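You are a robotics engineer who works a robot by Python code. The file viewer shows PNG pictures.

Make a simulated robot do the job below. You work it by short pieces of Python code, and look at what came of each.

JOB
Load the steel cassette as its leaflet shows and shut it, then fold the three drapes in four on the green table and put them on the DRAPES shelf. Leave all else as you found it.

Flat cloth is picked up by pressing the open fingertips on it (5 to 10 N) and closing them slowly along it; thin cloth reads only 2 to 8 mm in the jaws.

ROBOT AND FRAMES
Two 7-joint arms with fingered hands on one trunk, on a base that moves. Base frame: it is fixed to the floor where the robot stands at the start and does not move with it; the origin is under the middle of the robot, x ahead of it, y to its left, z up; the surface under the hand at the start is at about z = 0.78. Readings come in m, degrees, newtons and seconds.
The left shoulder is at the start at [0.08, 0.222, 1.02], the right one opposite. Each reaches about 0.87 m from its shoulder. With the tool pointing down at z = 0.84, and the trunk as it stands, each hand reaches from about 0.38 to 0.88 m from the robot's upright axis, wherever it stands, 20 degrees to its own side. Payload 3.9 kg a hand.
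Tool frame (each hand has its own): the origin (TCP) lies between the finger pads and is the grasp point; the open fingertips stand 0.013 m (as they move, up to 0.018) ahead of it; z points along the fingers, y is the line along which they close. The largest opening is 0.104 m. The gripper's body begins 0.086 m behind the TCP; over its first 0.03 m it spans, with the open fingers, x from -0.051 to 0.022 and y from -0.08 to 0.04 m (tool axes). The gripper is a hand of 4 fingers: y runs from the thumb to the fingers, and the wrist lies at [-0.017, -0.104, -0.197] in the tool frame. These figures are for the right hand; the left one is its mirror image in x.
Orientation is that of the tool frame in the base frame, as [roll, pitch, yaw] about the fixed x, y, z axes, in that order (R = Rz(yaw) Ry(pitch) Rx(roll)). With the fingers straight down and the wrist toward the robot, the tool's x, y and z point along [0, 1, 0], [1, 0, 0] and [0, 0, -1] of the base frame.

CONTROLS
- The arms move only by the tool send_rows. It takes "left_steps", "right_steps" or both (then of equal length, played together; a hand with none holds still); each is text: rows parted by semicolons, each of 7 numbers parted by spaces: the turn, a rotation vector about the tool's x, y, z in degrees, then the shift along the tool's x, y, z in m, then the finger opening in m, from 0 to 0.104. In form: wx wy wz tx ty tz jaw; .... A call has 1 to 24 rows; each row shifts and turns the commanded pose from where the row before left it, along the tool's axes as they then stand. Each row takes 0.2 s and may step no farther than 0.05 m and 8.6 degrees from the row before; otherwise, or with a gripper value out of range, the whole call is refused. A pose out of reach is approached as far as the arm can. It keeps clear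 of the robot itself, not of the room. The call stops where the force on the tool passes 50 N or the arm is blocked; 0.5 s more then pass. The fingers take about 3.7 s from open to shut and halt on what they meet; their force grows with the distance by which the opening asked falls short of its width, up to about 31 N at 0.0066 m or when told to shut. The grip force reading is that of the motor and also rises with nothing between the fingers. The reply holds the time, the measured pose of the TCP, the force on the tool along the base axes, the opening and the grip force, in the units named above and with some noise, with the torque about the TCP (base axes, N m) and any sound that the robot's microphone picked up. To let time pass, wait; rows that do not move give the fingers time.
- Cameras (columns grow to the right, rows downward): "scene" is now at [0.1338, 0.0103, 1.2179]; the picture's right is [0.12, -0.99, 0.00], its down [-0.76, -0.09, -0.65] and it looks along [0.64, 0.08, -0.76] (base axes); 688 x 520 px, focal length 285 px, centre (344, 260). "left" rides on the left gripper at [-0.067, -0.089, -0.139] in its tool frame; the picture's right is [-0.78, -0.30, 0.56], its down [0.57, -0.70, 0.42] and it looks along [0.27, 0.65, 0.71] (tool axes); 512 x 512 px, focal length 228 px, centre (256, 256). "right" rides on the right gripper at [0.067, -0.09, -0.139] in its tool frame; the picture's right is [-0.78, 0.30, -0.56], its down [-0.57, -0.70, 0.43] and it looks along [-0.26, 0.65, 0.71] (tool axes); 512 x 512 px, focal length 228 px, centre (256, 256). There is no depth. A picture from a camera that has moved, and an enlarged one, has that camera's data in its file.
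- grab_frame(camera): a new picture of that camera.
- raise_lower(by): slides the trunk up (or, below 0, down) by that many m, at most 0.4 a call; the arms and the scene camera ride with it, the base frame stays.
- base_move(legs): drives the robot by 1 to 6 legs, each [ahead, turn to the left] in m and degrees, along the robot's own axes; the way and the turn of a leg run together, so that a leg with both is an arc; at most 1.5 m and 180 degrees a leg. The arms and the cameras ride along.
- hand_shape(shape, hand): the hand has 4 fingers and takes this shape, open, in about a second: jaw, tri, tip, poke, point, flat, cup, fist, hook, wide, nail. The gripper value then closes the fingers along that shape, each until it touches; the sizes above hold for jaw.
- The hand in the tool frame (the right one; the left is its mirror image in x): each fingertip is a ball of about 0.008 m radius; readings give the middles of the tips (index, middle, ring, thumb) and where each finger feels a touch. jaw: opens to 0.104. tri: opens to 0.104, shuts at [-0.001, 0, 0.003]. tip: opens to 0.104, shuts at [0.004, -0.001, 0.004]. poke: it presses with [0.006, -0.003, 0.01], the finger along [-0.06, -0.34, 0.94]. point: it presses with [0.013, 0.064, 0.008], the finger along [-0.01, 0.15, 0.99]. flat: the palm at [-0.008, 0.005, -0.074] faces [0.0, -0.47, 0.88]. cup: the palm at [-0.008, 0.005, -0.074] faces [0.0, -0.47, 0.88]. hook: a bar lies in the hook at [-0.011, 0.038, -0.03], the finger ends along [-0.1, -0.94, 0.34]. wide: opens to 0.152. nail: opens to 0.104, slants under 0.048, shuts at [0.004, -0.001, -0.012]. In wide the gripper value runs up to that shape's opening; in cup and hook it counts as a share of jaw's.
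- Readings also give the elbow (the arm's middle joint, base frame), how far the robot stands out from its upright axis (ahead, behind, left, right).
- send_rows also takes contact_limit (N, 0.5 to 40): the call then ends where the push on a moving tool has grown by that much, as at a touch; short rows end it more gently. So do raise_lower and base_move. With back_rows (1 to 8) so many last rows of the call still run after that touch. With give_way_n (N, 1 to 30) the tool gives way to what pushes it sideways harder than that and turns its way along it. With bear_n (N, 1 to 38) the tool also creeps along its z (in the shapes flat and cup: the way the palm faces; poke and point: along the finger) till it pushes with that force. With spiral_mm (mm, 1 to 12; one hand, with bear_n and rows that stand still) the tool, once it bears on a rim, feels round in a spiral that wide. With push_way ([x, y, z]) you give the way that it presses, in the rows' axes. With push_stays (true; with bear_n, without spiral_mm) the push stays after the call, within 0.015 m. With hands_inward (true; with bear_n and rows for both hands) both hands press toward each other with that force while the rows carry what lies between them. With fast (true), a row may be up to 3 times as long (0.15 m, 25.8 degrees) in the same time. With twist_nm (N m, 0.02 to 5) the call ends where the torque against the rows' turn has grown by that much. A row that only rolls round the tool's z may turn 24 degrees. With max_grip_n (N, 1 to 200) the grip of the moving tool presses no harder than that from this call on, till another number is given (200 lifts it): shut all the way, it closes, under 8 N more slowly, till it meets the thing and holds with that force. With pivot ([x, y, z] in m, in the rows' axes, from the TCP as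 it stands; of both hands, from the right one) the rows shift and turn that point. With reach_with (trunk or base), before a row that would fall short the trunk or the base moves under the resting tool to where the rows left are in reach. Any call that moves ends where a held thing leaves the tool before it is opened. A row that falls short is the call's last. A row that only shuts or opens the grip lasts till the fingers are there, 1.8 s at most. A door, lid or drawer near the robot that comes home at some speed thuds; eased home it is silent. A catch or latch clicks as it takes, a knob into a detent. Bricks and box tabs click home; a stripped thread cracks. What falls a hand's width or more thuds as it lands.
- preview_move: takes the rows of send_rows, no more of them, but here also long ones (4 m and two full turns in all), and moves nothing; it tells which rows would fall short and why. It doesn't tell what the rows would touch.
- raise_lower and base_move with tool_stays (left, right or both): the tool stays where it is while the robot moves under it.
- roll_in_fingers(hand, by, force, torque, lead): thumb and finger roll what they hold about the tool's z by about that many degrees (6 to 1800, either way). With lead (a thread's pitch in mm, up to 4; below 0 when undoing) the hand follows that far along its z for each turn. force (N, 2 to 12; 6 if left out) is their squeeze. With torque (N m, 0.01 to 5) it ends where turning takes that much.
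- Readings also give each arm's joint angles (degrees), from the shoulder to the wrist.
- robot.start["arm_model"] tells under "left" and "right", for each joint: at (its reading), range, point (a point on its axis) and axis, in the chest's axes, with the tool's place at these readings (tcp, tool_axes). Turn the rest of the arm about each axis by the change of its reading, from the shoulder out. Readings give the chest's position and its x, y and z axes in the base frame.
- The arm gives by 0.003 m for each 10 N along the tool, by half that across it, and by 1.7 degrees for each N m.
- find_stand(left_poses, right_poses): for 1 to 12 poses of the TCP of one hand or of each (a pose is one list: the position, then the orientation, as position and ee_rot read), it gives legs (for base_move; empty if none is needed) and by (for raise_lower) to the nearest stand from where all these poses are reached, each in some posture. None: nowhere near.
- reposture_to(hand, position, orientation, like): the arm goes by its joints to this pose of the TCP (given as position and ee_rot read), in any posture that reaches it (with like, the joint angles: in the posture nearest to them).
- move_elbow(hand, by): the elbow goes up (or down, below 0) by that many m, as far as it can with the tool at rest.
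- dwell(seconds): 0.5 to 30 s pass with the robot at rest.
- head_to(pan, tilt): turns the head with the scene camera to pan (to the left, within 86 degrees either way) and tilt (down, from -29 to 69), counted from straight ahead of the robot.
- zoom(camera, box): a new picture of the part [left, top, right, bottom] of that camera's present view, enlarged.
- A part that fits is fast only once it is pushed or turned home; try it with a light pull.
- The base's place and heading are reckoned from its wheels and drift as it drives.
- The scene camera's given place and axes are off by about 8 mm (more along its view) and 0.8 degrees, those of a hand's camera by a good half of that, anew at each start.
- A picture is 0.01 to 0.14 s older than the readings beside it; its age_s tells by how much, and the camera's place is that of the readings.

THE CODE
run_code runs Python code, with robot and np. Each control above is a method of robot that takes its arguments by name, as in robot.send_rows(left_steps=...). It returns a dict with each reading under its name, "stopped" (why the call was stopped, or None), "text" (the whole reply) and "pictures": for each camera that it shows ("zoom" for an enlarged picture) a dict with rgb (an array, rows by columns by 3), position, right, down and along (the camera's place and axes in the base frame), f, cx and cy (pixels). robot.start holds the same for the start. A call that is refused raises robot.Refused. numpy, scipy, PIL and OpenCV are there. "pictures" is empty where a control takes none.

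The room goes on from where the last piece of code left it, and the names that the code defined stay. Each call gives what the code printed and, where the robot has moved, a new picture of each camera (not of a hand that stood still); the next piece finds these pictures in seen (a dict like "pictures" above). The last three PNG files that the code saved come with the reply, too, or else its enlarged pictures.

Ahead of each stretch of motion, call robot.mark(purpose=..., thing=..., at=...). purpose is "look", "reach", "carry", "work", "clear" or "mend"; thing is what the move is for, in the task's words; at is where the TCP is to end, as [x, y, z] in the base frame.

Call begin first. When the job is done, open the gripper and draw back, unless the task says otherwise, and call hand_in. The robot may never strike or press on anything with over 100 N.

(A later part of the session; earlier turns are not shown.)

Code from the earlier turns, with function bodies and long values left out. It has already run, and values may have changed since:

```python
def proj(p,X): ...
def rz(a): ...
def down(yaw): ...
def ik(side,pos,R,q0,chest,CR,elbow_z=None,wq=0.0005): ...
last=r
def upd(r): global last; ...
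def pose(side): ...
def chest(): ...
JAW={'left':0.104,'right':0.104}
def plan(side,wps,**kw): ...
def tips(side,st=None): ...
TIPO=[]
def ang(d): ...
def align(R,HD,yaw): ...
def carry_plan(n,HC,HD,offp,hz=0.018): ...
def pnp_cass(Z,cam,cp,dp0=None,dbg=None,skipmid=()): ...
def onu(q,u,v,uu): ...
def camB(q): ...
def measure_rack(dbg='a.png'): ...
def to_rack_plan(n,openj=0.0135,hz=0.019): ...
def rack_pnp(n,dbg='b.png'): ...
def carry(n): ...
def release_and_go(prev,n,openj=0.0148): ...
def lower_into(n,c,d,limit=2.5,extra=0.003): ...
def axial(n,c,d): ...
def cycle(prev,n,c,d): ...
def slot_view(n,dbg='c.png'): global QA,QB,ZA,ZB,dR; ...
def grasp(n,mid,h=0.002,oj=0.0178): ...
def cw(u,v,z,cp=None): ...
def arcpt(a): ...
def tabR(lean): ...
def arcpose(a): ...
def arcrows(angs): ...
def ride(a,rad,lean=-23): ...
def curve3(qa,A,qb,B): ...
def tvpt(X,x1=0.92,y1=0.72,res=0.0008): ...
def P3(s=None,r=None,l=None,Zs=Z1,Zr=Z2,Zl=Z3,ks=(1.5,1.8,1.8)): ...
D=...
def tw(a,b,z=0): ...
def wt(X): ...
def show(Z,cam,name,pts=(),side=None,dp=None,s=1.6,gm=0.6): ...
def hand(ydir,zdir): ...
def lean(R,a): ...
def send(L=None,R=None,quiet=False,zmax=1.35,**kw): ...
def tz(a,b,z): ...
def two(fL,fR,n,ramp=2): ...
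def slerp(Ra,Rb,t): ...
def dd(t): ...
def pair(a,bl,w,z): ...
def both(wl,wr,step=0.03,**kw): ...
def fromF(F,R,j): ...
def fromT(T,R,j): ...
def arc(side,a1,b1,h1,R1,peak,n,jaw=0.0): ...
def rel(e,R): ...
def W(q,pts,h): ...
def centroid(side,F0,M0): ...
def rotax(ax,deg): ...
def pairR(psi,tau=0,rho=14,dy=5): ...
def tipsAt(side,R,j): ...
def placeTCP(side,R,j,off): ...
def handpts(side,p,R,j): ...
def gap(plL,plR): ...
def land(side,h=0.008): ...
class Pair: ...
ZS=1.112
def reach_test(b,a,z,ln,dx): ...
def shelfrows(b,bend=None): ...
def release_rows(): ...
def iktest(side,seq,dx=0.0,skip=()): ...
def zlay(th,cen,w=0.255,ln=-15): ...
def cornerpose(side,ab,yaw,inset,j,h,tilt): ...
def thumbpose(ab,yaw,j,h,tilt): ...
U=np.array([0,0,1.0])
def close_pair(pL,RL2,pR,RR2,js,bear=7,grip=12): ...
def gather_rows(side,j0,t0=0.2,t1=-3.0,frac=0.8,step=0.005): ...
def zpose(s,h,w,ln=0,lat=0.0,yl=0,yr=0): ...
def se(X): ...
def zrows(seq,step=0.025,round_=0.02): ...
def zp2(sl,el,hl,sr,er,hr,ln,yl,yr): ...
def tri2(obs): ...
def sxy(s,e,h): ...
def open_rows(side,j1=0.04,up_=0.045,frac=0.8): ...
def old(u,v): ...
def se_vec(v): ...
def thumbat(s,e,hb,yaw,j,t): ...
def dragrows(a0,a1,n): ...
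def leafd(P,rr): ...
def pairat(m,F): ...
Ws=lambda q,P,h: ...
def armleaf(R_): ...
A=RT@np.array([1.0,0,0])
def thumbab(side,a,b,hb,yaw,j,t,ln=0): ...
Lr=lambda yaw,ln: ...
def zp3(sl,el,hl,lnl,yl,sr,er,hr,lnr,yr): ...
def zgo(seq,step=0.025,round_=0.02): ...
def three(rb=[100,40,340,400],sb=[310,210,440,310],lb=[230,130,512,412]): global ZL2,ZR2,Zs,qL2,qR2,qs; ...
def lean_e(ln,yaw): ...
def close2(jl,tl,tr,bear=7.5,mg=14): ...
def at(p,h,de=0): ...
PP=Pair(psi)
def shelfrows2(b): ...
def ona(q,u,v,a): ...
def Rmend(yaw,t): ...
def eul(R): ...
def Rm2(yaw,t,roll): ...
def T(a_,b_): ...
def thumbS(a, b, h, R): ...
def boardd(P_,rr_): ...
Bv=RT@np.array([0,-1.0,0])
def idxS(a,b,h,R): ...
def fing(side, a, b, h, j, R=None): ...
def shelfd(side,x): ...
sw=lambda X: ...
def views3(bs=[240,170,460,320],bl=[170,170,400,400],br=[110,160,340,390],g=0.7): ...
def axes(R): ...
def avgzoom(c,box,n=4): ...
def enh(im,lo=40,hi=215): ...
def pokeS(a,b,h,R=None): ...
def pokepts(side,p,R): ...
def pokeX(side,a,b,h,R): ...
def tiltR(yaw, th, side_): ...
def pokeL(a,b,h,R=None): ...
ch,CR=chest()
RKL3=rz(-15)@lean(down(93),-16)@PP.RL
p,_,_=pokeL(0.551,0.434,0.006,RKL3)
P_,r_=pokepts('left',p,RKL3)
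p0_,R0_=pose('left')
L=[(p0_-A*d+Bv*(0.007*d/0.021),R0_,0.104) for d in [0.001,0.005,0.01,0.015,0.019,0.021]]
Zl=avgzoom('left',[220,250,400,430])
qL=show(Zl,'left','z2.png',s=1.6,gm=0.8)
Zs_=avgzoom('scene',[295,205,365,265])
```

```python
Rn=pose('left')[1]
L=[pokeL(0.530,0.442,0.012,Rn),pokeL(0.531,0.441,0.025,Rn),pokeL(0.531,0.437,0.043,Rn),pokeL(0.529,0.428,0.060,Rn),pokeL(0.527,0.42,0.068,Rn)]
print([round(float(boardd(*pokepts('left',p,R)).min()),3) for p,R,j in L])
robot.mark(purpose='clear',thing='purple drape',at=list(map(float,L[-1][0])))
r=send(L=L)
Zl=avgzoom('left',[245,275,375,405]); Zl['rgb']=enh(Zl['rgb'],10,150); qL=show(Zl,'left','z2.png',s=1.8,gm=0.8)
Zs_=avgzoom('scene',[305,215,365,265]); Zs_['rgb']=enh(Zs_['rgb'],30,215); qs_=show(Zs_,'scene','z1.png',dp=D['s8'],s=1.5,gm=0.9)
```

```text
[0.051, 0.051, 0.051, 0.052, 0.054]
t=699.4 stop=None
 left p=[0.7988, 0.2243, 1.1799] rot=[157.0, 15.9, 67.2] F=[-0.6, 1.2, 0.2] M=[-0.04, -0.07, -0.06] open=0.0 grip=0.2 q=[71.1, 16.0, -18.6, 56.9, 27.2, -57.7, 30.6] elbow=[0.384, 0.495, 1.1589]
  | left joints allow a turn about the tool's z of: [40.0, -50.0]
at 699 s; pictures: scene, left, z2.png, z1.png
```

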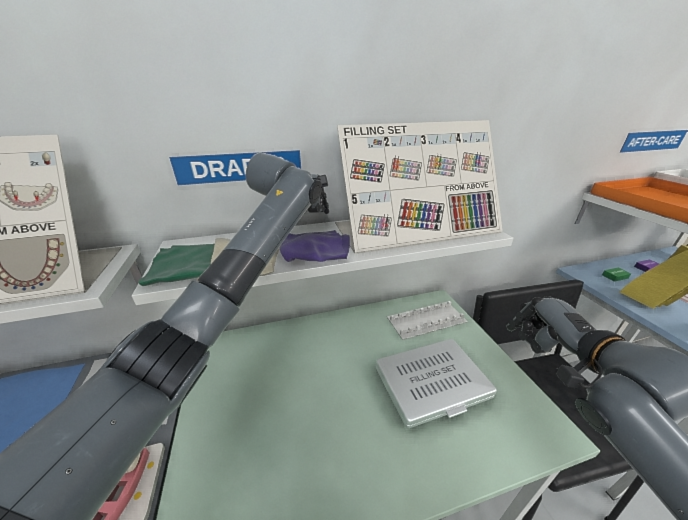

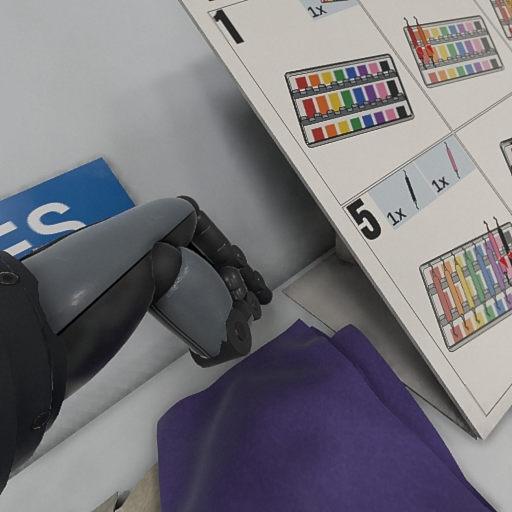

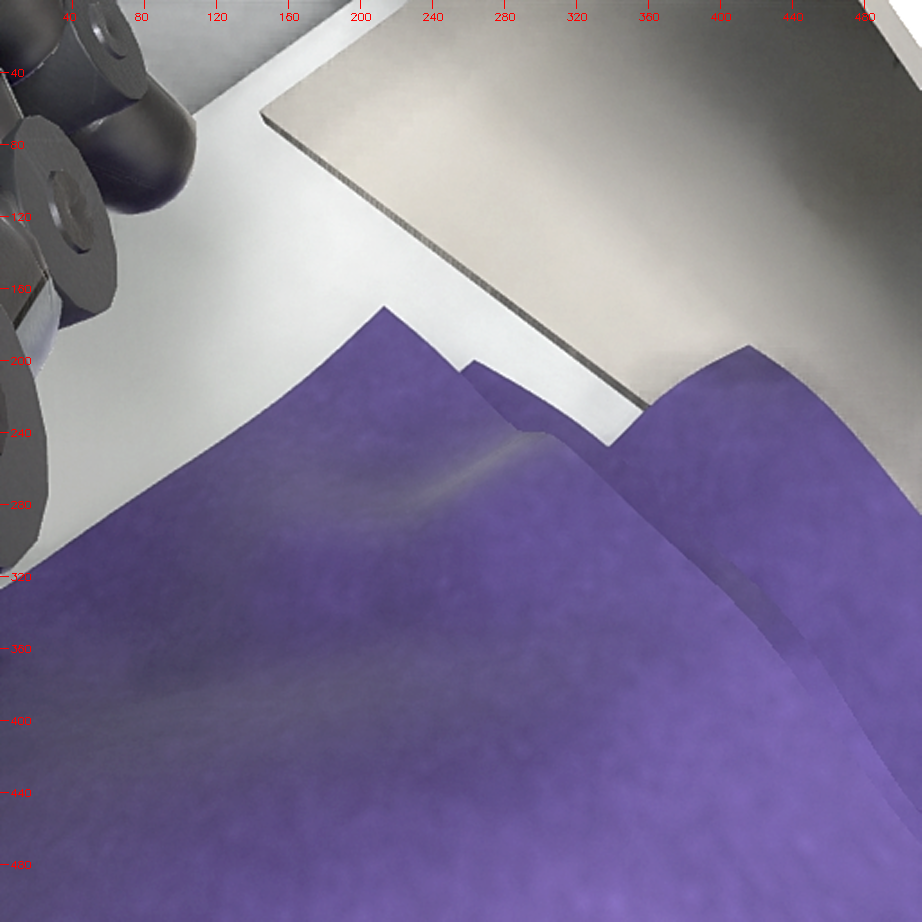

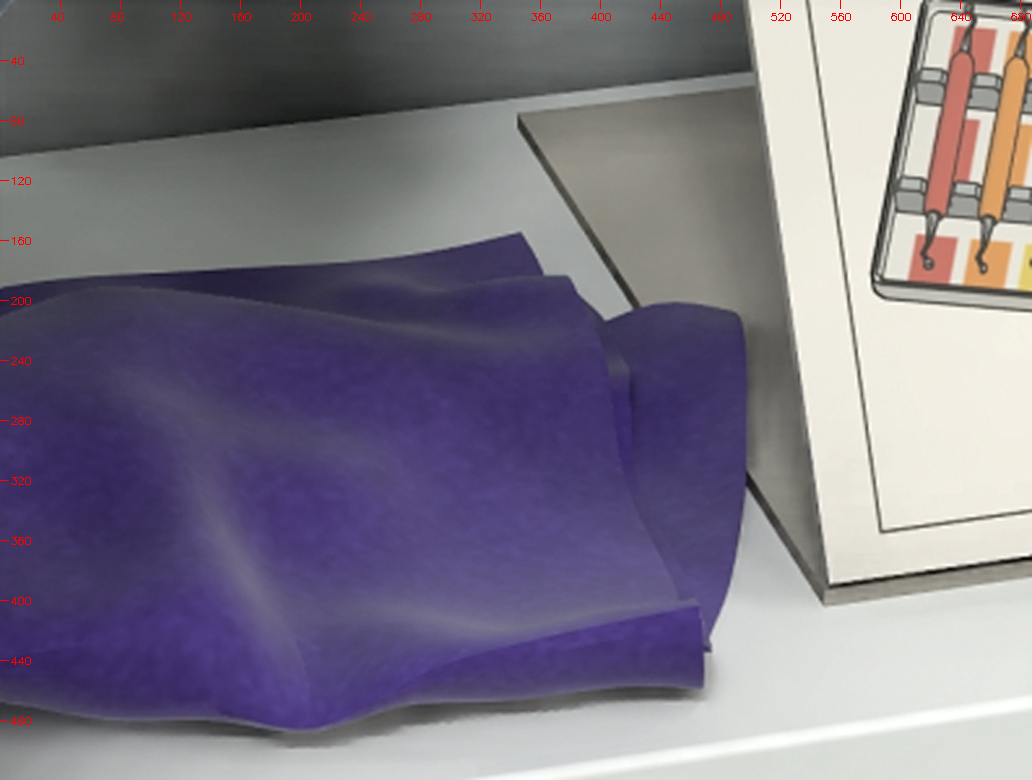

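```python
for h in (-0.002,0.001):
    c=Ws(qL,[(213,170),(263,200)],h)+Ws(qL,[(416,192)],h+0.004); print(h,c,np.hypot(*(np.array(c[0])-c[2])).round(3))
print('scene',Ws(qs_,[(347,155)],0.003),Ws(qs_,[(490,210)],0.008),'near right',Ws(qs_,[(468,456)],0.002))
```

```text
-0.002 [[0.55, 0.449], [0.532, 0.451], [0.504, 0.474]] 0.052
0.001 [[0.547, 0.448], [0.53, 0.45], [0.502, 0.473]] 0.051
scene [[0.547, 0.454]] [[0.494, 0.478]] near right [[0.387, 0.44]]
at 699 s; pictures: none, as the robot has not moved
```

```python
Zl=avgzoom('left',[280,300,512,512],n=8); im=Zl['rgb'].astype(float); Zl['rgb']=np.clip((im-np.array([25,15,45]))/np.array([60,50,80])*255,0,255).astype(np.uint8)
grid=[tz(a,b,ZS+0.003) for a in (0.42,0.44,0.46,0.48,0.50) for b in (0.43,0.45,0.47)]
qL=show(Zl,'left','z2.png',s=1.9,gm=1.0,pts=grid)
print([ (a,b,proj(qL,tz(a,b,ZS+0.003)).round(0).tolist()) for a in (0.42,0.46,0.50) for b in (0.43,0.45,0.47)])
print('scene top edge',Ws(qs_,[(405,250),(417,310),(435,360)],0.008),Ws(qs_,[(463,402)],0.022),'lower edge',Ws(qs_,[(497,280),(490,370),(472,430)],0.003))
print(type(TIPO), list(TIPO.keys())[:10] if isinstance(TIPO,dict) else len(TIPO))
```

```text
[(0.42, 0.43, [307.0, 389.0]), (0.42, 0.45, [357.0, 329.0]), (0.42, 0.47, [403.0, 273.0]), (0.46, 0.43, [170.0, 257.0]), (0.46, 0.45, [213.0, 213.0]), (0.46, 0.47, [254.0, 173.0]), (0.5, 0.43, [82.0, 172.0]), (0.5, 0.45, [120.0, 138.0]), (0.5, 0.47, [156.0, 107.0])]
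scene top edge [[0.478, 0.451], [0.447, 0.445], [0.422, 0.442]] [[0.377, 0.435]] lower edge [[0.465, 0.471], [0.422, 0.456], [0.396, 0.443]]
<class 'list'> 10
at 699 s; pictures: z2.png
```

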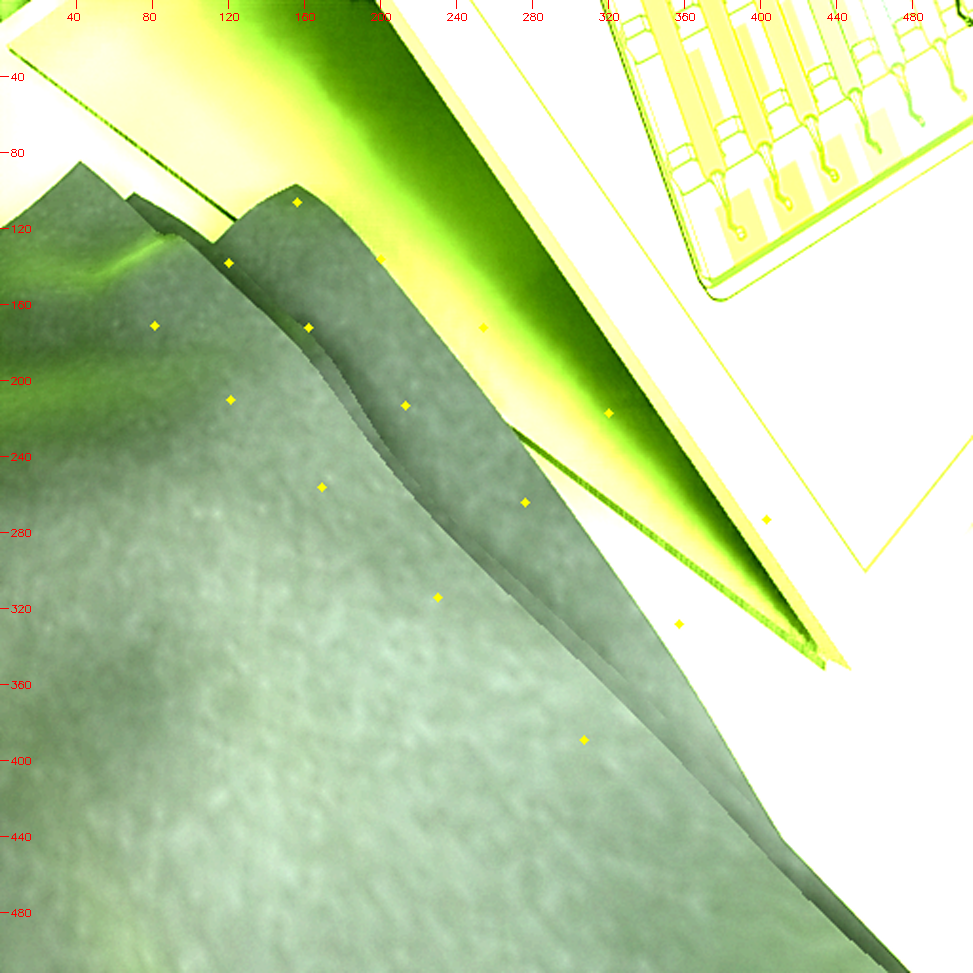

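```python
def tipoff(j,dx=None):
    return np.array([-0.006,j/2+0.008,0.004]),np.array([0,-j/2-0.009,0.003])
def spreadpose(I_,T_,roll,off=tipoff):
    Xi=tz(I_[0],I_[1],ZS+I_[2]); Xt=tz(T_[0],T_[1],ZS+T_[2]); d=Xi-Xt; dist=np.linalg.norm(d); d=d/dist
    js=np.linspace(0,0.104,209); j=js[np.argmin([abs(np.linalg.norm(off(x)[0]-off(x)[1])-dist) for x in js])]
    ti,tt=off(j); u=(ti-tt)/np.linalg.norm(ti-tt)
    zt=np.array([0,0,1.0]); zt=zt-u*(zt@u); zt/=np.linalg.norm(zt)
    dn=-U-d*(-U@d); dn/=np.linalg.norm(dn); rt=np.cross(d,U); rt/=np.linalg.norm(rt)
    zw=np.cos(np.radians(roll))*dn+np.sin(np.radians(roll))*rt
    Rt=np.stack([u,zt,np.cross(u,zt)],1); Rw=np.stack([d,zw,np.cross(d,zw)],1); R=Rw@Rt.T
    return ((Xi+Xt)/2-R@((ti+tt)/2),R,float(j))
ch,CR=chest()
for roll in (15,22,30):
    q=np.array(last['left_joint angles'],float)
    for I_,T_ in [((0.482,0.462,0.045),(0.428,0.427,0.042)),((0.482,0.462,0.009),(0.428,0.427,0.006)),((0.507,0.461,0.009),(0.410,0.430,0.006))]:
        x=spreadpose(I_,T_,roll); P_,r_=handpts('left',*x); d=boardd(P_,r_)
        q,e,_a=ik('left',x[0],x[1],q,ch,CR)
        print(roll,round(x[2],3),axes(x[1]),'board',round(float(d.min()),3),int(d.argmin()),q.round(0),round(e,3),'maxa',round(max(wt(X)[0]+r for X,r in zip(P_,r_)),3))
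```

```text
15 0.047 [(0.45, -0.85, -0.26), (0.89, 0.46, 0.04), (-0.09, 0.25, -0.96)] board 0.004 3 [ 79.  12. -18.  50.  38. -77.  26.] 0.0 maxa 0.527
15 0.047 [(0.45, -0.85, -0.26), (0.89, 0.46, 0.04), (-0.09, 0.25, -0.96)] board 0.015 3 [ 74.  12. -19.  53.  36. -75.  26.] 0.0 maxa 0.527
15 0.085 [(0.24, -0.93, -0.26), (0.97, 0.25, 0.02), (-0.04, 0.26, -0.97)] board 0.022 3 [ 74.  10. -21.  54.  27. -77.  41.] 0.0 maxa 0.54
22 0.047 [(0.44, -0.82, -0.38), (0.89, 0.46, 0.03), (-0.15, 0.35, -0.93)] board 0.015 3 [ 78.  13. -15.  50.  42. -76.  26.] 0.0 maxa 0.53
22 0.047 [(0.44, -0.82, -0.38), (0.89, 0.46, 0.03), (-0.15, 0.35, -0.93)] board 0.026 3 [ 73.  12. -15.  53.  40. -74.  25.] 0.0 maxa 0.53
22 0.085 [(0.24, -0.9, -0.38), (0.97, 0.25, 0.02), (-0.08, 0.37, -0.93)] board 0.025 11 [ 71.  11. -18.  58.  29. -76.  42.] 0.0 maxa 0.541
30 0.047 [(0.41, -0.76, -0.5), (0.88, 0.47, 0.01), (-0.23, 0.45, -0.86)] board 0.027 3 [ 76.  13. -11.  50.  46. -75.  25.] 0.0 maxa 0.534
30 0.047 [(0.41, -0.76, -0.5), (0.88, 0.47, 0.01), (-0.23, 0.45, -0.86)] board 0.03 11 [ 72.  12. -11.  52.  45. -73.  25.] 0.0 maxa 0.534
30 0.085 [(0.22, -0.84, -0.5), (0.97, 0.25, 0.01), (-0.12, 0.49, -0.87)] board 0.025 11 [ 67.  11. -13.  61.  32. -73.  42.] 0.0 maxa 0.543
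at 699 s; pictures: none, as the robot has not moved
```

```python
x1=spreadpose((0.482,0.462,0.034),(0.428,0.427,0.033),22)
robot.mark(purpose='mend',thing='purple drape',at=list(map(float,x1[0])))
r=robot.hand_shape(shape='tip',hand='left'); upd(r); JAW['left']=0.104
print(r['left_fingertips'],r['left_opening'],[sw(X) for X in tips('left')])
p0_,R0_=pose('left')
mid=(0.45*p0_+0.55*x1[0]+U*0.012-Bv*0.01,slerp(R0_,x1[1],0.7),0.07)
L=plan('left',[mid,x1],n=11)
print([round(float(boardd(*handpts('left',*x)).min()),3) for x in L],[round(x[2],3) for x in L])
print([round(float(min(X[2] for X in x[0]+np.array(tipoff(x[2]))@x[1].T)-ZS),3) for x in L])
```

```text
[[-0.0116, 0.0529, 0.0051], [0.0112, -0.0027, -0.0453], [0.0301, -0.0064, -0.0545], [0.0, -0.0565, 0.0017]] 0.0977 [[0.572, 0.442, 0.086], [0.521, 0.385, 0.103], [0.523, 0.364, 0.105], [0.48, 0.397, 0.044]]
[0.02, 0.022, 0.027, 0.033, 0.039, 0.044, 0.039, 0.033, 0.025, 0.02, 0.018] [0.102, 0.098, 0.093, 0.087, 0.082, 0.076, 0.07, 0.062, 0.054, 0.049, 0.047]
[0.042, 0.044, 0.047, 0.049, 0.051, 0.052, 0.05, 0.046, 0.04, 0.035, 0.033]
at 700 s; pictures: scene, left
```

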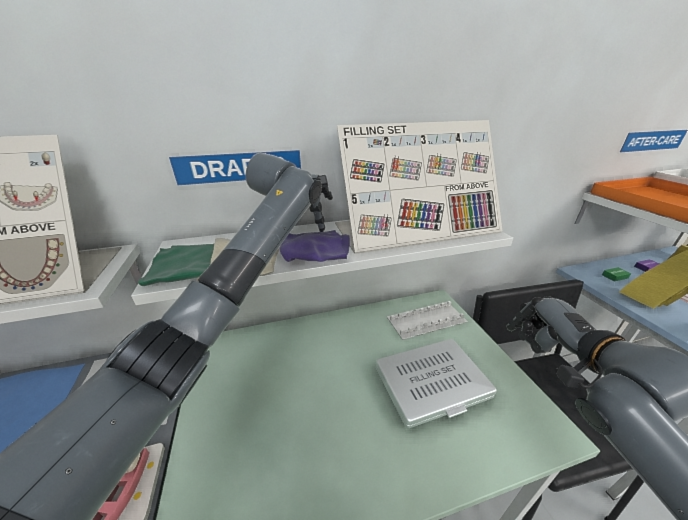

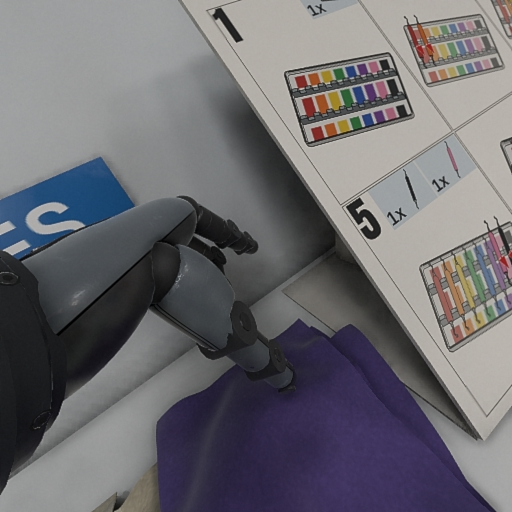

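```python
def tipoff(j):
    return np.array([-0.0075-0.04*j,j/2+0.008,0.0045]),np.array([0,-j/2-0.009,0.0025])
x1=spreadpose((0.482,0.461,0.028),(0.428,0.427,0.030),23,tipoff)
mid=(0.45*p0_+0.55*x1[0]+U*0.012-Bv*0.01,slerp(R0_,x1[1],0.7),0.068)
L=plan('left',[mid,x1],n=12)
print([round(float(boardd(*handpts('left',*x)).min()),3) for x in L])
r=send(L=L+[L[-1]])
print(r['left_fingertips'],[sw(X) for X in tips('left')])
Zl=avgzoom('left',[200,200,420,420]); Zl['rgb']=enh(Zl['rgb'],10,150); qL=show(Zl,'left','z2.png',s=1.8,gm=0.8,side='left',pts=[tz(0.482,0.461,ZS+0.002),tz(0.428,0.427,ZS+0.002)])
Zs_=avgzoom('scene',[295,195,375,270]); Zs_['rgb']=enh(Zs_['rgb'],20,215); qs_=show(Zs_,'scene','z1.png',dp=D['s8'],s=1.4,gm=0.9)
```

```text
[0.02, 0.022, 0.026, 0.031, 0.036, 0.042, 0.047, 0.043, 0.038, 0.032, 0.028, 0.026]
t=703.4 stop=None
 left p=[0.7298, 0.1951, 1.1425] rot=[-176.5, 22.4, 70.7] F=[-0.4, 1.3, 0.2] M=[-0.13, -0.04, -0.01] open=0.0425 grip=0.1 q=[79.2, 11.9, -15.4, 45.9, 40.6, -77.7, 29.5] elbow=[0.3823, 0.463, 1.1962]
  | left joints allow a turn about the tool's z of: [30.0, -30.0]
[[-0.0098, 0.0247, 0.0041], [0.0102, -0.004, -0.0467], [0.0299, -0.0074, -0.0542], [-0.0005, -0.0303, 0.0025]] [[0.477, 0.458, 0.029], [0.468, 0.413, 0.07], [0.473, 0.392, 0.07], [0.43, 0.428, 0.03]]
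at 703 s; pictures: scene, left, z2.png, z1.png
```

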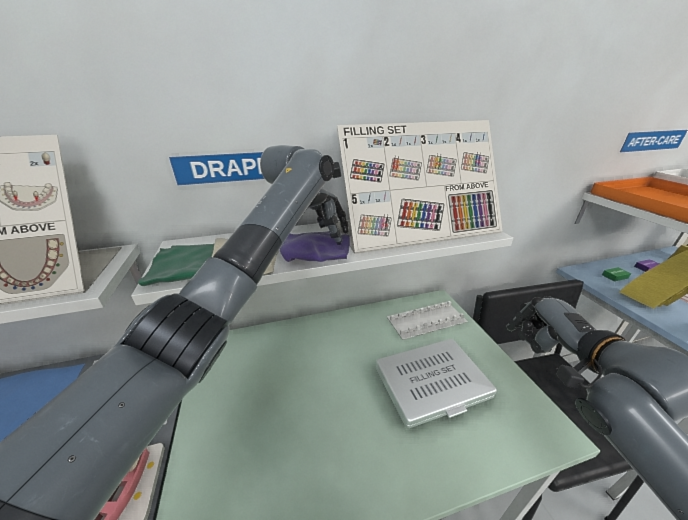

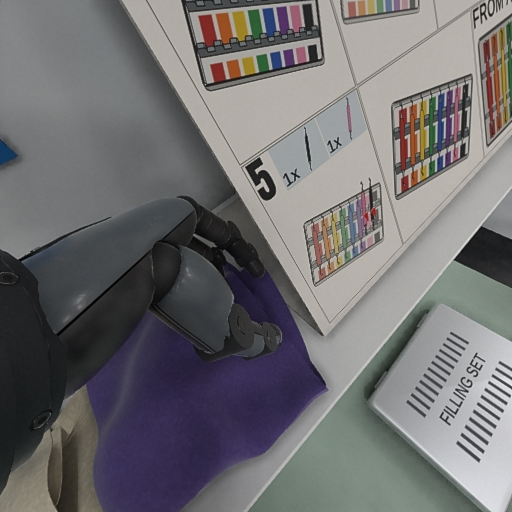

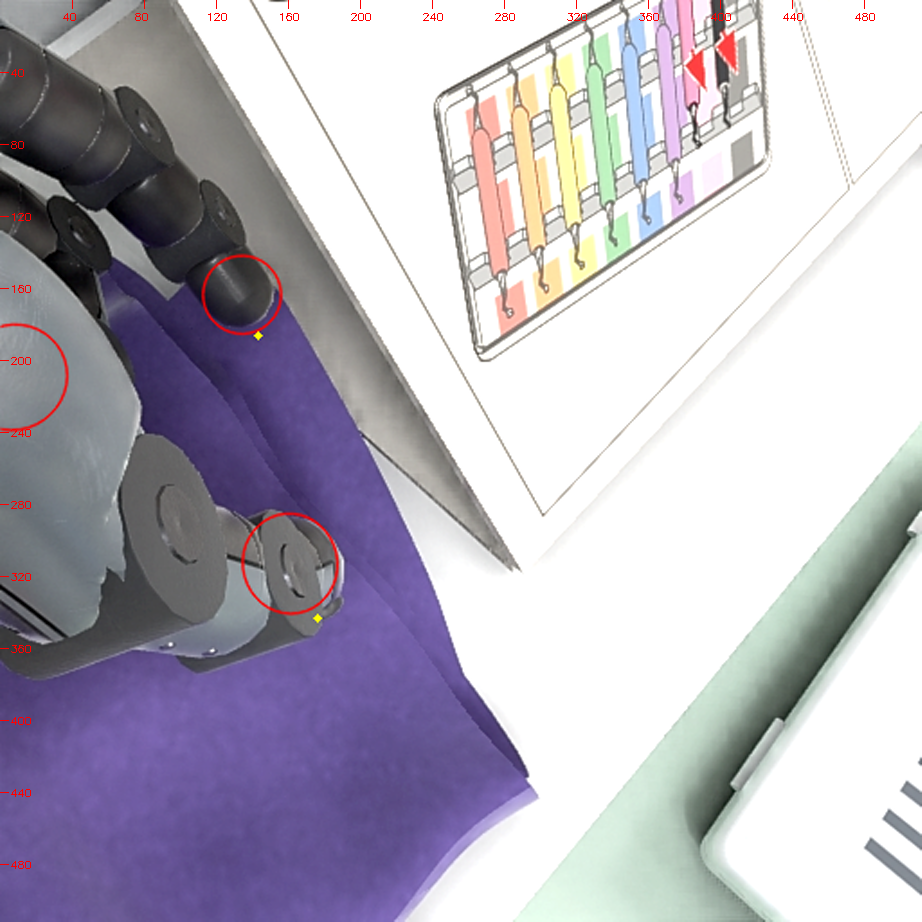

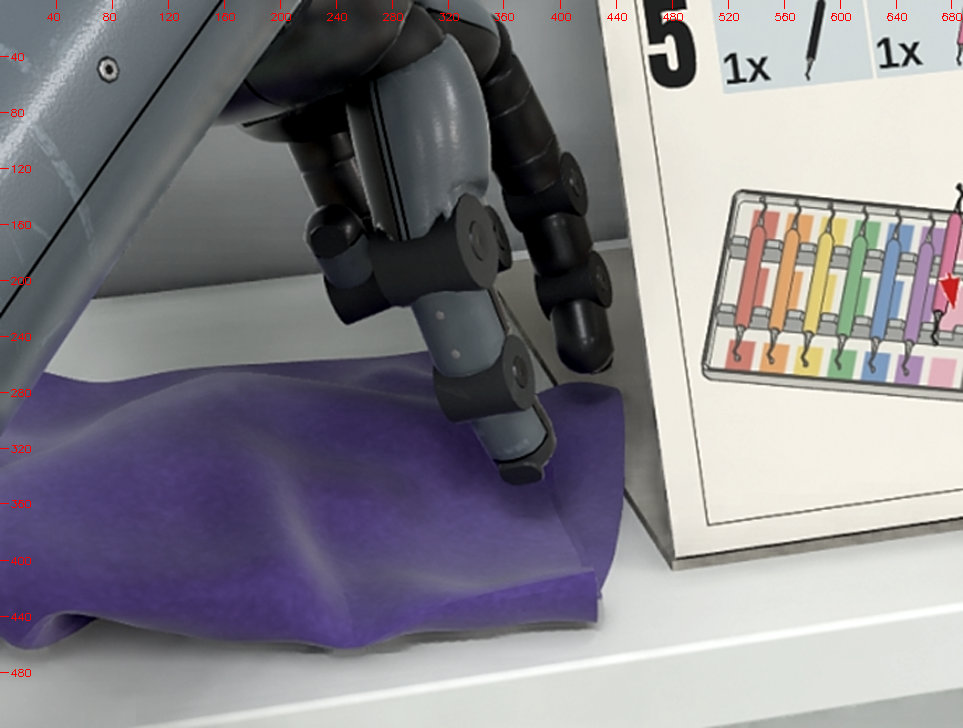

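```python
jc=x1[2]; print(jc)
def tipoff(j):
    f=(j-jc)/(0.104-jc)
    return np.array([-0.0098,0.0247,0.0041])*(1-f)+np.array([-0.0116,0.0529,0.0051])*f,np.array([-0.0005,-0.0303,0.0025])*(1-f)+np.array([0,-0.0565,0.0017])*f
L=[spreadpose((0.483,0.462,h+0.002),(0.428,0.428,h),23,tipoff) for h in (0.026,0.021,0.016,0.012,0.009,0.007,0.0055,0.004,0.0025)]
print([round(x[2],4) for x in L])
F00=np.array(last['left_force']); M00=np.array(last['left_moment'])
robot.mark(purpose='mend',thing='purple drape',at=list(map(float,L[-1][0])))
r=send(L=L,contact_limit=5)
def share():
    F=np.array(last['left_force'])-F00; M=np.array(last['left_moment'])-M00; p=np.array(last['left_position']); t=tips('left')
    d=t[0]-t[3]; d[2]=0; dist=np.linalg.norm(d); d/=dist; n=np.cross(d,U)
    Mt=M+np.cross(p-(t[3]-U*0.008),F)
    fi=(Mt@n)/dist
    print('F',F.round(1),'index',round(float(fi),1),'thumb',round(float(F[2]-fi),1),[sw(X) for X in t[[0,3]]])
share()
```

```text
0.046
[0.0555, 0.0555, 0.0555, 0.0555, 0.0555, 0.0555, 0.0555, 0.0555, 0.0555]
t=705.4 stop=stopped in row 8 (left hand): the force on the tool changed by as much as was asked; the commanded pose now lies on the row's line, as far along as the tool got
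 left p=[0.731, 0.1939, 1.1248] rot=[-179.5, 23.3, 70.0] F=[0.1, 1.0, 1.6] M=[-0.06, -0.01, -0.02] open=0.0558 grip=0.1 q=[73.9, 11.7, -15.2, 51.7, 38.4, -75.2, 30.5] elbow=[0.38, 0.4709, 1.169]
  | left joints allow a turn about the tool's z of: [40.0, -40.0]
  | stopped in row 8 (left hand): the force on the tool changed by as much as was asked; the commanded pose now lies on the row's line, as far along as the tool got
F [ 0.5 -0.3  1.4] index -0.2 thumb 1.6 [[0.487, 0.463, 0.013], [0.424, 0.426, 0.01]]
at 705 s; pictures: scene, left
```

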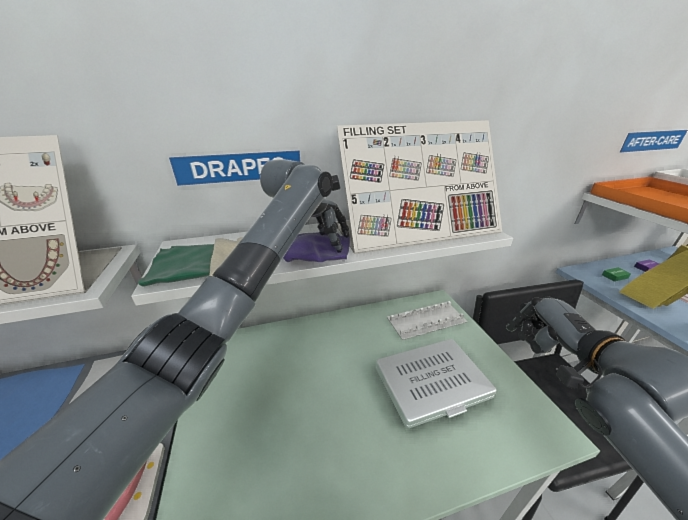

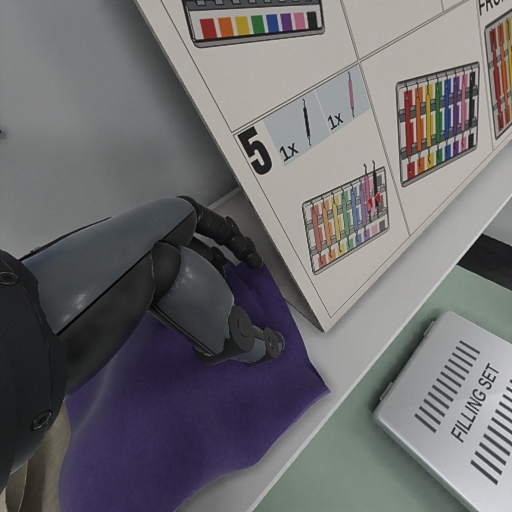

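```python
ft=np.array(last['left_fingertips']); print(ft[[0,3]])
jc=0.0555; TI0,TT0=ft[0].copy(),ft[3].copy()
def tipoff(j):
    d=j-jc
    return TI0+np.array([-0.035*d,0.5*d,0.01*d]),TT0+np.array([0,-0.5*d,-0.02*d])
t=tips('left'); Iw=np.array(wt(t[0])); Tw=np.array(wt(t[3])); Iw[2]=t[0][2]-ZS; Tw[2]=t[3][2]-ZS; print(Iw,Tw)
L=[spreadpose((Iw[0],Iw[1],Iw[2]-d),(Tw[0],Tw[1],Tw[2]-0.0003),23,tipoff) for d in (0.0015,0.003,0.004,0.005)]
L=[(p,R,0.0555) for p,R,j in L]
r=send(L=L+[L[-1]]*2,contact_limit=7); share()
```

```text
[[-0.01    0.0345  0.0041]
 [-0.0002 -0.0378  0.003 ]]
[0.4871 0.4633 0.0127] [0.4243 0.4261 0.0104]
t=707.0 stop=None
 left p=[0.7311, 0.1934, 1.1254] rot=[-176.4, 22.7, 71.2] F=[-0.5, 1.5, 5.8] M=[-0.27, -0.24, -0.02] open=0.0569 grip=0.0 q=[77.9, 11.2, -15.6, 45.1, 40.1, -75.9, 29.3] elbow=[0.381, 0.462, 1.1891]
  | left_mean force: [-0.49, 1.45, 5.44]
  | left_touch: [[-0.0052, 0.0378, 0.0134], -, -, -]
  | right_mean force: [0.7, 0.79, -0.62]
  | left joints allow a turn about the tool's z of: [30.0, -30.0]
F [-0.1  0.2  5.6] index 6.2 thumb -0.6 [[0.487, 0.465, 0.011], [0.424, 0.427, 0.013]]
at 707 s; pictures: scene
```

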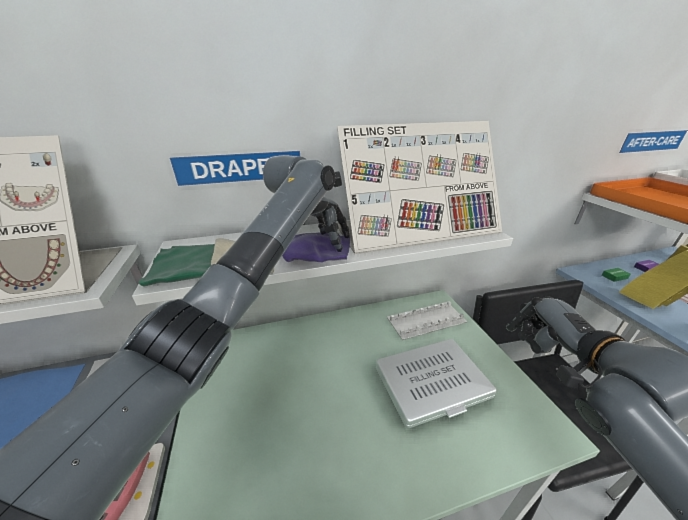

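```python
print(np.array(last['left_fingertips'])[[0,3]])
def tilt_about(p,R,C,dh):   # lower the thumb end by dh about point C
    t=tips('left'); d=t[0]-t[3]; d[2]=0; dist=np.linalg.norm(d); d/=dist; n=np.cross(d,U)
    Q=rotax(n,np.degrees(dh/dist))
    return C+Q@(p-C),Q@R
p0_,R0_=pose('left'); t=tips('left')
p1_,R1_=tilt_about(p0_,R0_,t[0],0.0031)
print('thumb dz',(p1_+R1_@np.array(last['left_fingertips'][3]))[2]-t[3][2])
```

```text
[[-0.0105  0.0349  0.0047]
 [-0.0002 -0.0378  0.003 ]]
thumb dz -0.003100684645815699
at 707 s; pictures: none, as the robot has not moved
```

```python
L=[(*tilt_about(p0_,R0_,t[0],d),0.0555) for d in (0.0016,0.0031,0.0031,0.0031,0.0031)]
r=send(L=L,bear_n=8); share()
Zl=avgzoom('left',[200,220,400,420]); Zl['rgb']=enh(Zl['rgb'],10,130); qL=show(Zl,'left','z2.png',s=1.6,gm=0.8)
```

```text
t=708.4 stop=None
 left p=[0.7305, 0.1942, 1.1238] rot=[-178.4, 23.2, 70.4] F=[-0.1, 2.6, 7.3] M=[-0.2, -0.11, -0.02] open=0.0562 grip=0.2 q=[75.1, 11.5, -15.2, 49.6, 39.0, -75.4, 30.0] elbow=[0.3798, 0.468, 1.1741]
  | left_mean force: [0.37, 1.85, 7.41]
  | left_touch: [[-0.0052, 0.0381, 0.0129], -, -, -]
  | right_mean force: [0.75, 0.78, -0.64]
  | left joints allow a turn about the tool's z of: [30.0, -40.0]
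F [0.3 1.3 7.1] index 4.9 thumb 2.2 [[0.488, 0.463, 0.011], [0.425, 0.426, 0.01]]
at 708 s; pictures: scene, z2.png
```

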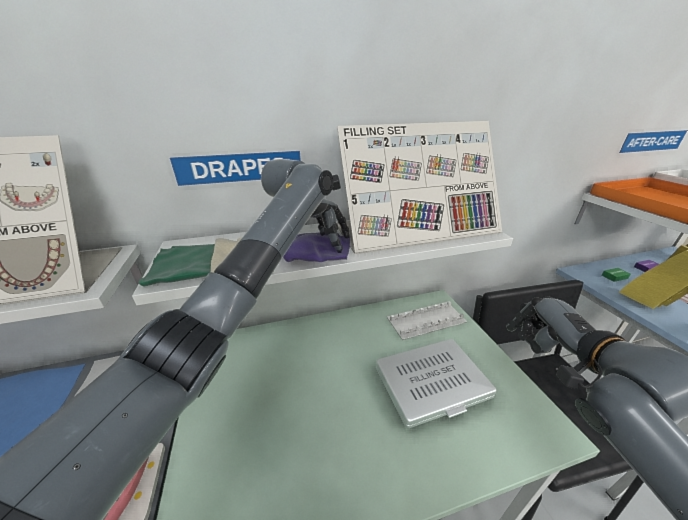

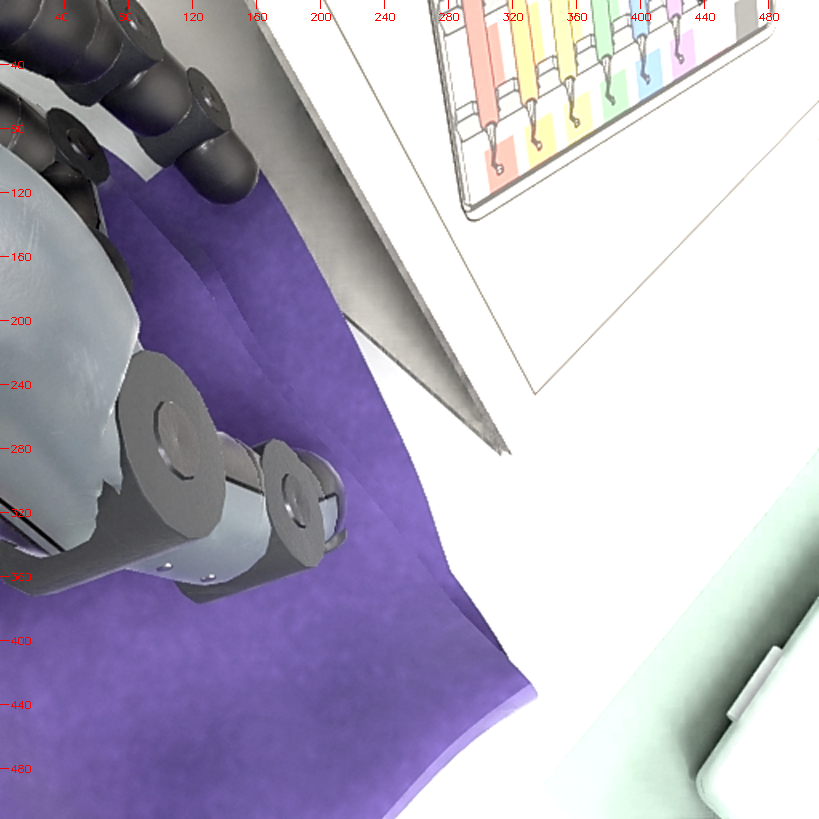

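```python
def tipsw():
    t=tips('left'); o=[]
    for X in (t[0],t[3]):
        w=np.array(wt(X),float); w[2]=X[2]-ZS; o.append(w)
    return o
def spread_rows(dI,dT,n,tilt=0.0,jnow=None):
    Iw,Tw=tipsw(); p0,R0=pose('left'); x0=spreadpose(Iw,Tw,23,tipoff); out=[]
    for i in range(1,n+1):
        f=i/n
        x=spreadpose(Iw+f*np.array([*dI,0]),Tw+f*np.array([*dT,-tilt]),23,tipoff)
        out.append((p0+x[0]-x0[0],x[1]@x0[1].T@R0,min(0.104,jnow+x[2]-x0[2])))
    return out
L=spread_rows((0.013,0.0),(-0.009,0.002),5,0.0,0.0555)
print([round(x[2],4) for x in L],[round(float(boardd(*handpts('left',*x)).min()),3) for x in L])
robot.mark(purpose='mend',thing='purple drape',at=list(map(float,L[-1][0])))
r=send(L=L+[L[-1]]*2,bear_n=8); share(); print(np.array(last['left_fingertips'])[[0,3]])
Zl=avgzoom('left',[200,210,410,420]); Zl['rgb']=enh(Zl['rgb'],10,130); qL=show(Zl,'left','z2.png',s=1.6,gm=0.8)
Zs_=avgzoom('scene',[295,205,375,270]); Zs_['rgb']=enh(Zs_['rgb'],20,215); qs_=show(Zs_,'scene','z1.png',dp=D['s8'],s=1.4,gm=0.9)
```

```text
[0.059, 0.063, 0.0665, 0.0705, 0.0745] [0.029, 0.028, 0.028, 0.027, 0.027]
t=710.4 stop=None
 left p=[0.7315, 0.1925, 1.1221] rot=[-178.7, 23.2, 77.2] F=[0.0, 1.4, 6.8] M=[-0.16, 0.05, -0.02] open=0.0774 grip=0.1 q=[72.6, 10.8, -16.4, 53.9, 33.0, -75.7, 39.0] elbow=[0.3771, 0.4692, 1.1611]
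  | left_mean force: [0.12, 1.35, 6.21]
  | left_touch: [[-0.0072, 0.0516, 0.0112], -, -, -]
  | right_mean force: [0.79, 0.71, -0.74]
  | left joints allow a turn about the tool's z of: [50.0, -40.0]
F [0.4 0.1 6.6] index 2.6 thumb 4.0 [[0.501, 0.466, 0.01], [0.411, 0.428, 0.009]]
[[-0.011   0.0466  0.0041]
 [ 0.0001 -0.0505  0.0022]]
at 710 s; pictures: scene, left, z2.png, z1.png
```

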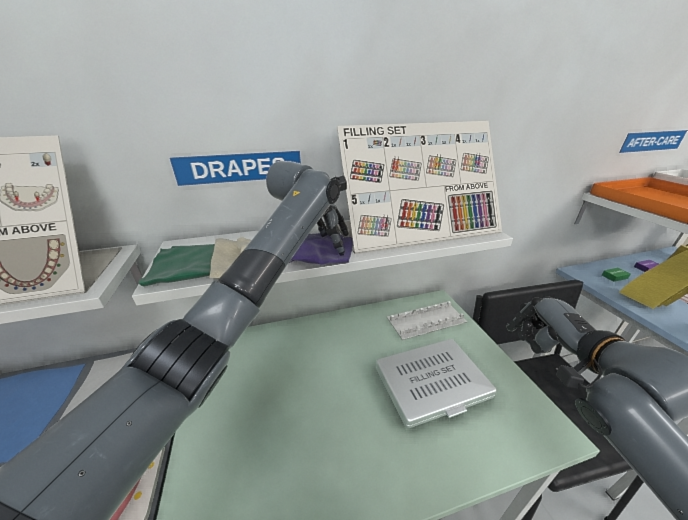

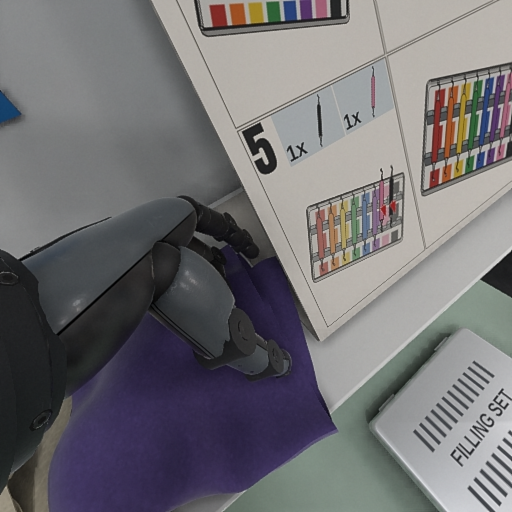

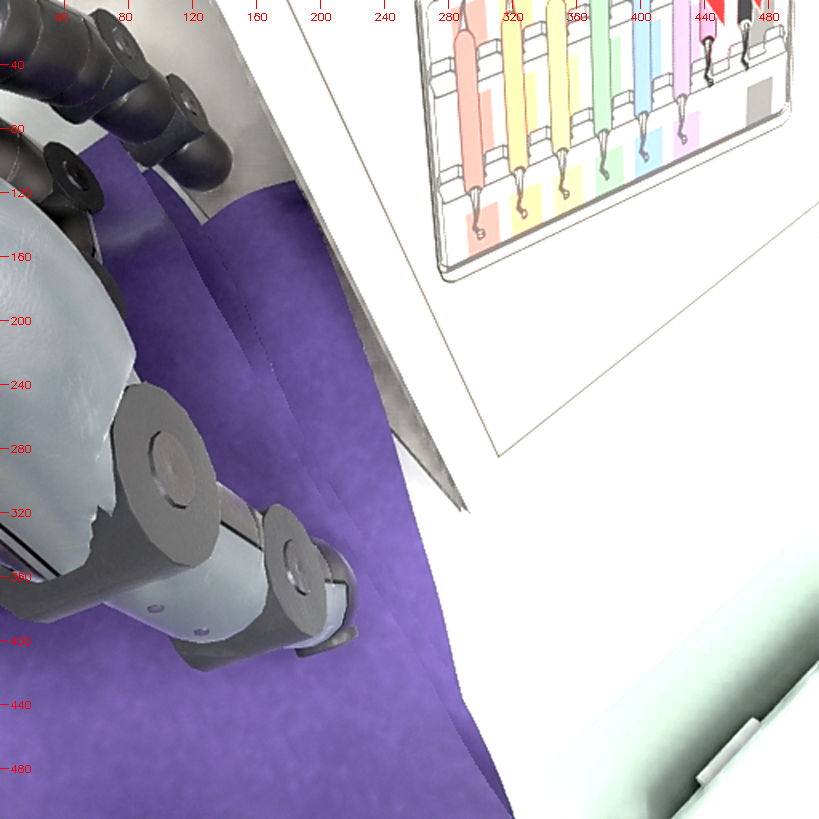

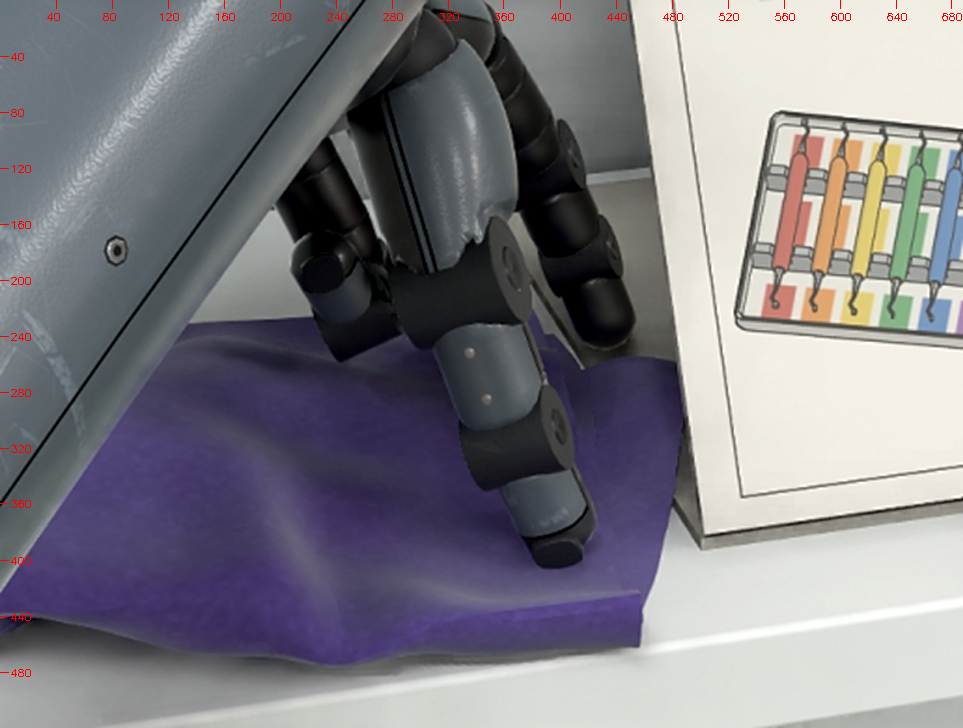

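```python
ft=np.array(last['left_fingertips']); jc=0.0745; TI0,TT0=ft[0].copy(),ft[3].copy()
def tipoff(j):
    d=j-jc
    return TI0+np.array([-0.04*d,0.66*d,0.0*d]),TT0+np.array([0,-0.66*d,-0.02*d])
def spread_path(steps,jnow):
    Iw,Tw=tipsw(); p0,R0=pose('left'); x0=spreadpose(Iw,Tw,23,tipoff); out=[]
    for dI,dT in steps:
        x=spreadpose(Iw+np.array(dI),Tw+np.array(dT),23,tipoff)
        out.append((p0+x[0]-x0[0],x[1]@x0[1].T@R0,float(np.clip(jnow+x[2]-x0[2],0,0.104))))
    return out
steps=[((0,0,0.004),(0,0,0)),((0,0,0.007),(0.001,0,0))]+[((-0.004*f,-0.003*f,0.007),(0.031*f,-0.002*f,0)) for f in (0.17,0.34,0.51,0.68,0.85,1.0)]
L=spread_path(steps,0.0745)
print([round(x[2],4) for x in L],[round(float(boardd(*handpts('left',*x)).min()),3) for x in L])
robot.mark(purpose='mend',thing='purple drape',at=list(map(float,L[-1][0])))
r=send(L=L+[L[-1]]*2,bear_n=3.5); share(); print(np.array(last['left_fingertips'])[[0,3]])
Zl=avgzoom('left',[200,210,410,420]); Zl['rgb']=enh(Zl['rgb'],10,130); qL=show(Zl,'left','z2.png',s=1.6,gm=0.8,pts=[tz(a,b,ZS+0.002) for a in (0.48,0.50,0.52) for b in (0.45,0.46,0.47)])
Zs_=avgzoom('scene',[275,205,365,275]); Zs_['rgb']=enh(Zs_['rgb'],20,215); qs_=show(Zs_,'scene','z1.png',dp=D['s8'],s=1.4,gm=0.9)
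```

```text
[0.0745, 0.074, 0.0705, 0.0665, 0.0625, 0.0585, 0.0545, 0.051] [0.025, 0.025, 0.026, 0.027, 0.029, 0.031, 0.034, 0.036]
t=712.9 stop=None
 left p=[0.7454, 0.1958, 1.1269] rot=[175.7, 23.8, 66.5] F=[-1.9, 1.2, 4.4] M=[-0.06, 0.11, -0.01] open=0.0527 grip=2.5 q=[73.4, 12.3, -14.6, 50.9, 39.5, -70.4, 26.5] elbow=[0.3809, 0.475, 1.167]
  | left_mean force: [-1.7, 1.11, 4.49]
  | right_mean force: [0.74, 0.61, -0.66]
  | left joints allow a turn about the tool's z of: [30.0, -40.0]
F [-1.5 -0.1  4.2] index 0.1 thumb 4.1 [[0.497, 0.461, 0.018], [0.439, 0.426, 0.01]]
[[-0.0098  0.0301  0.0035]
 [-0.0017 -0.038   0.0038]]
at 713 s; pictures: scene, left, z2.png, z1.png
```

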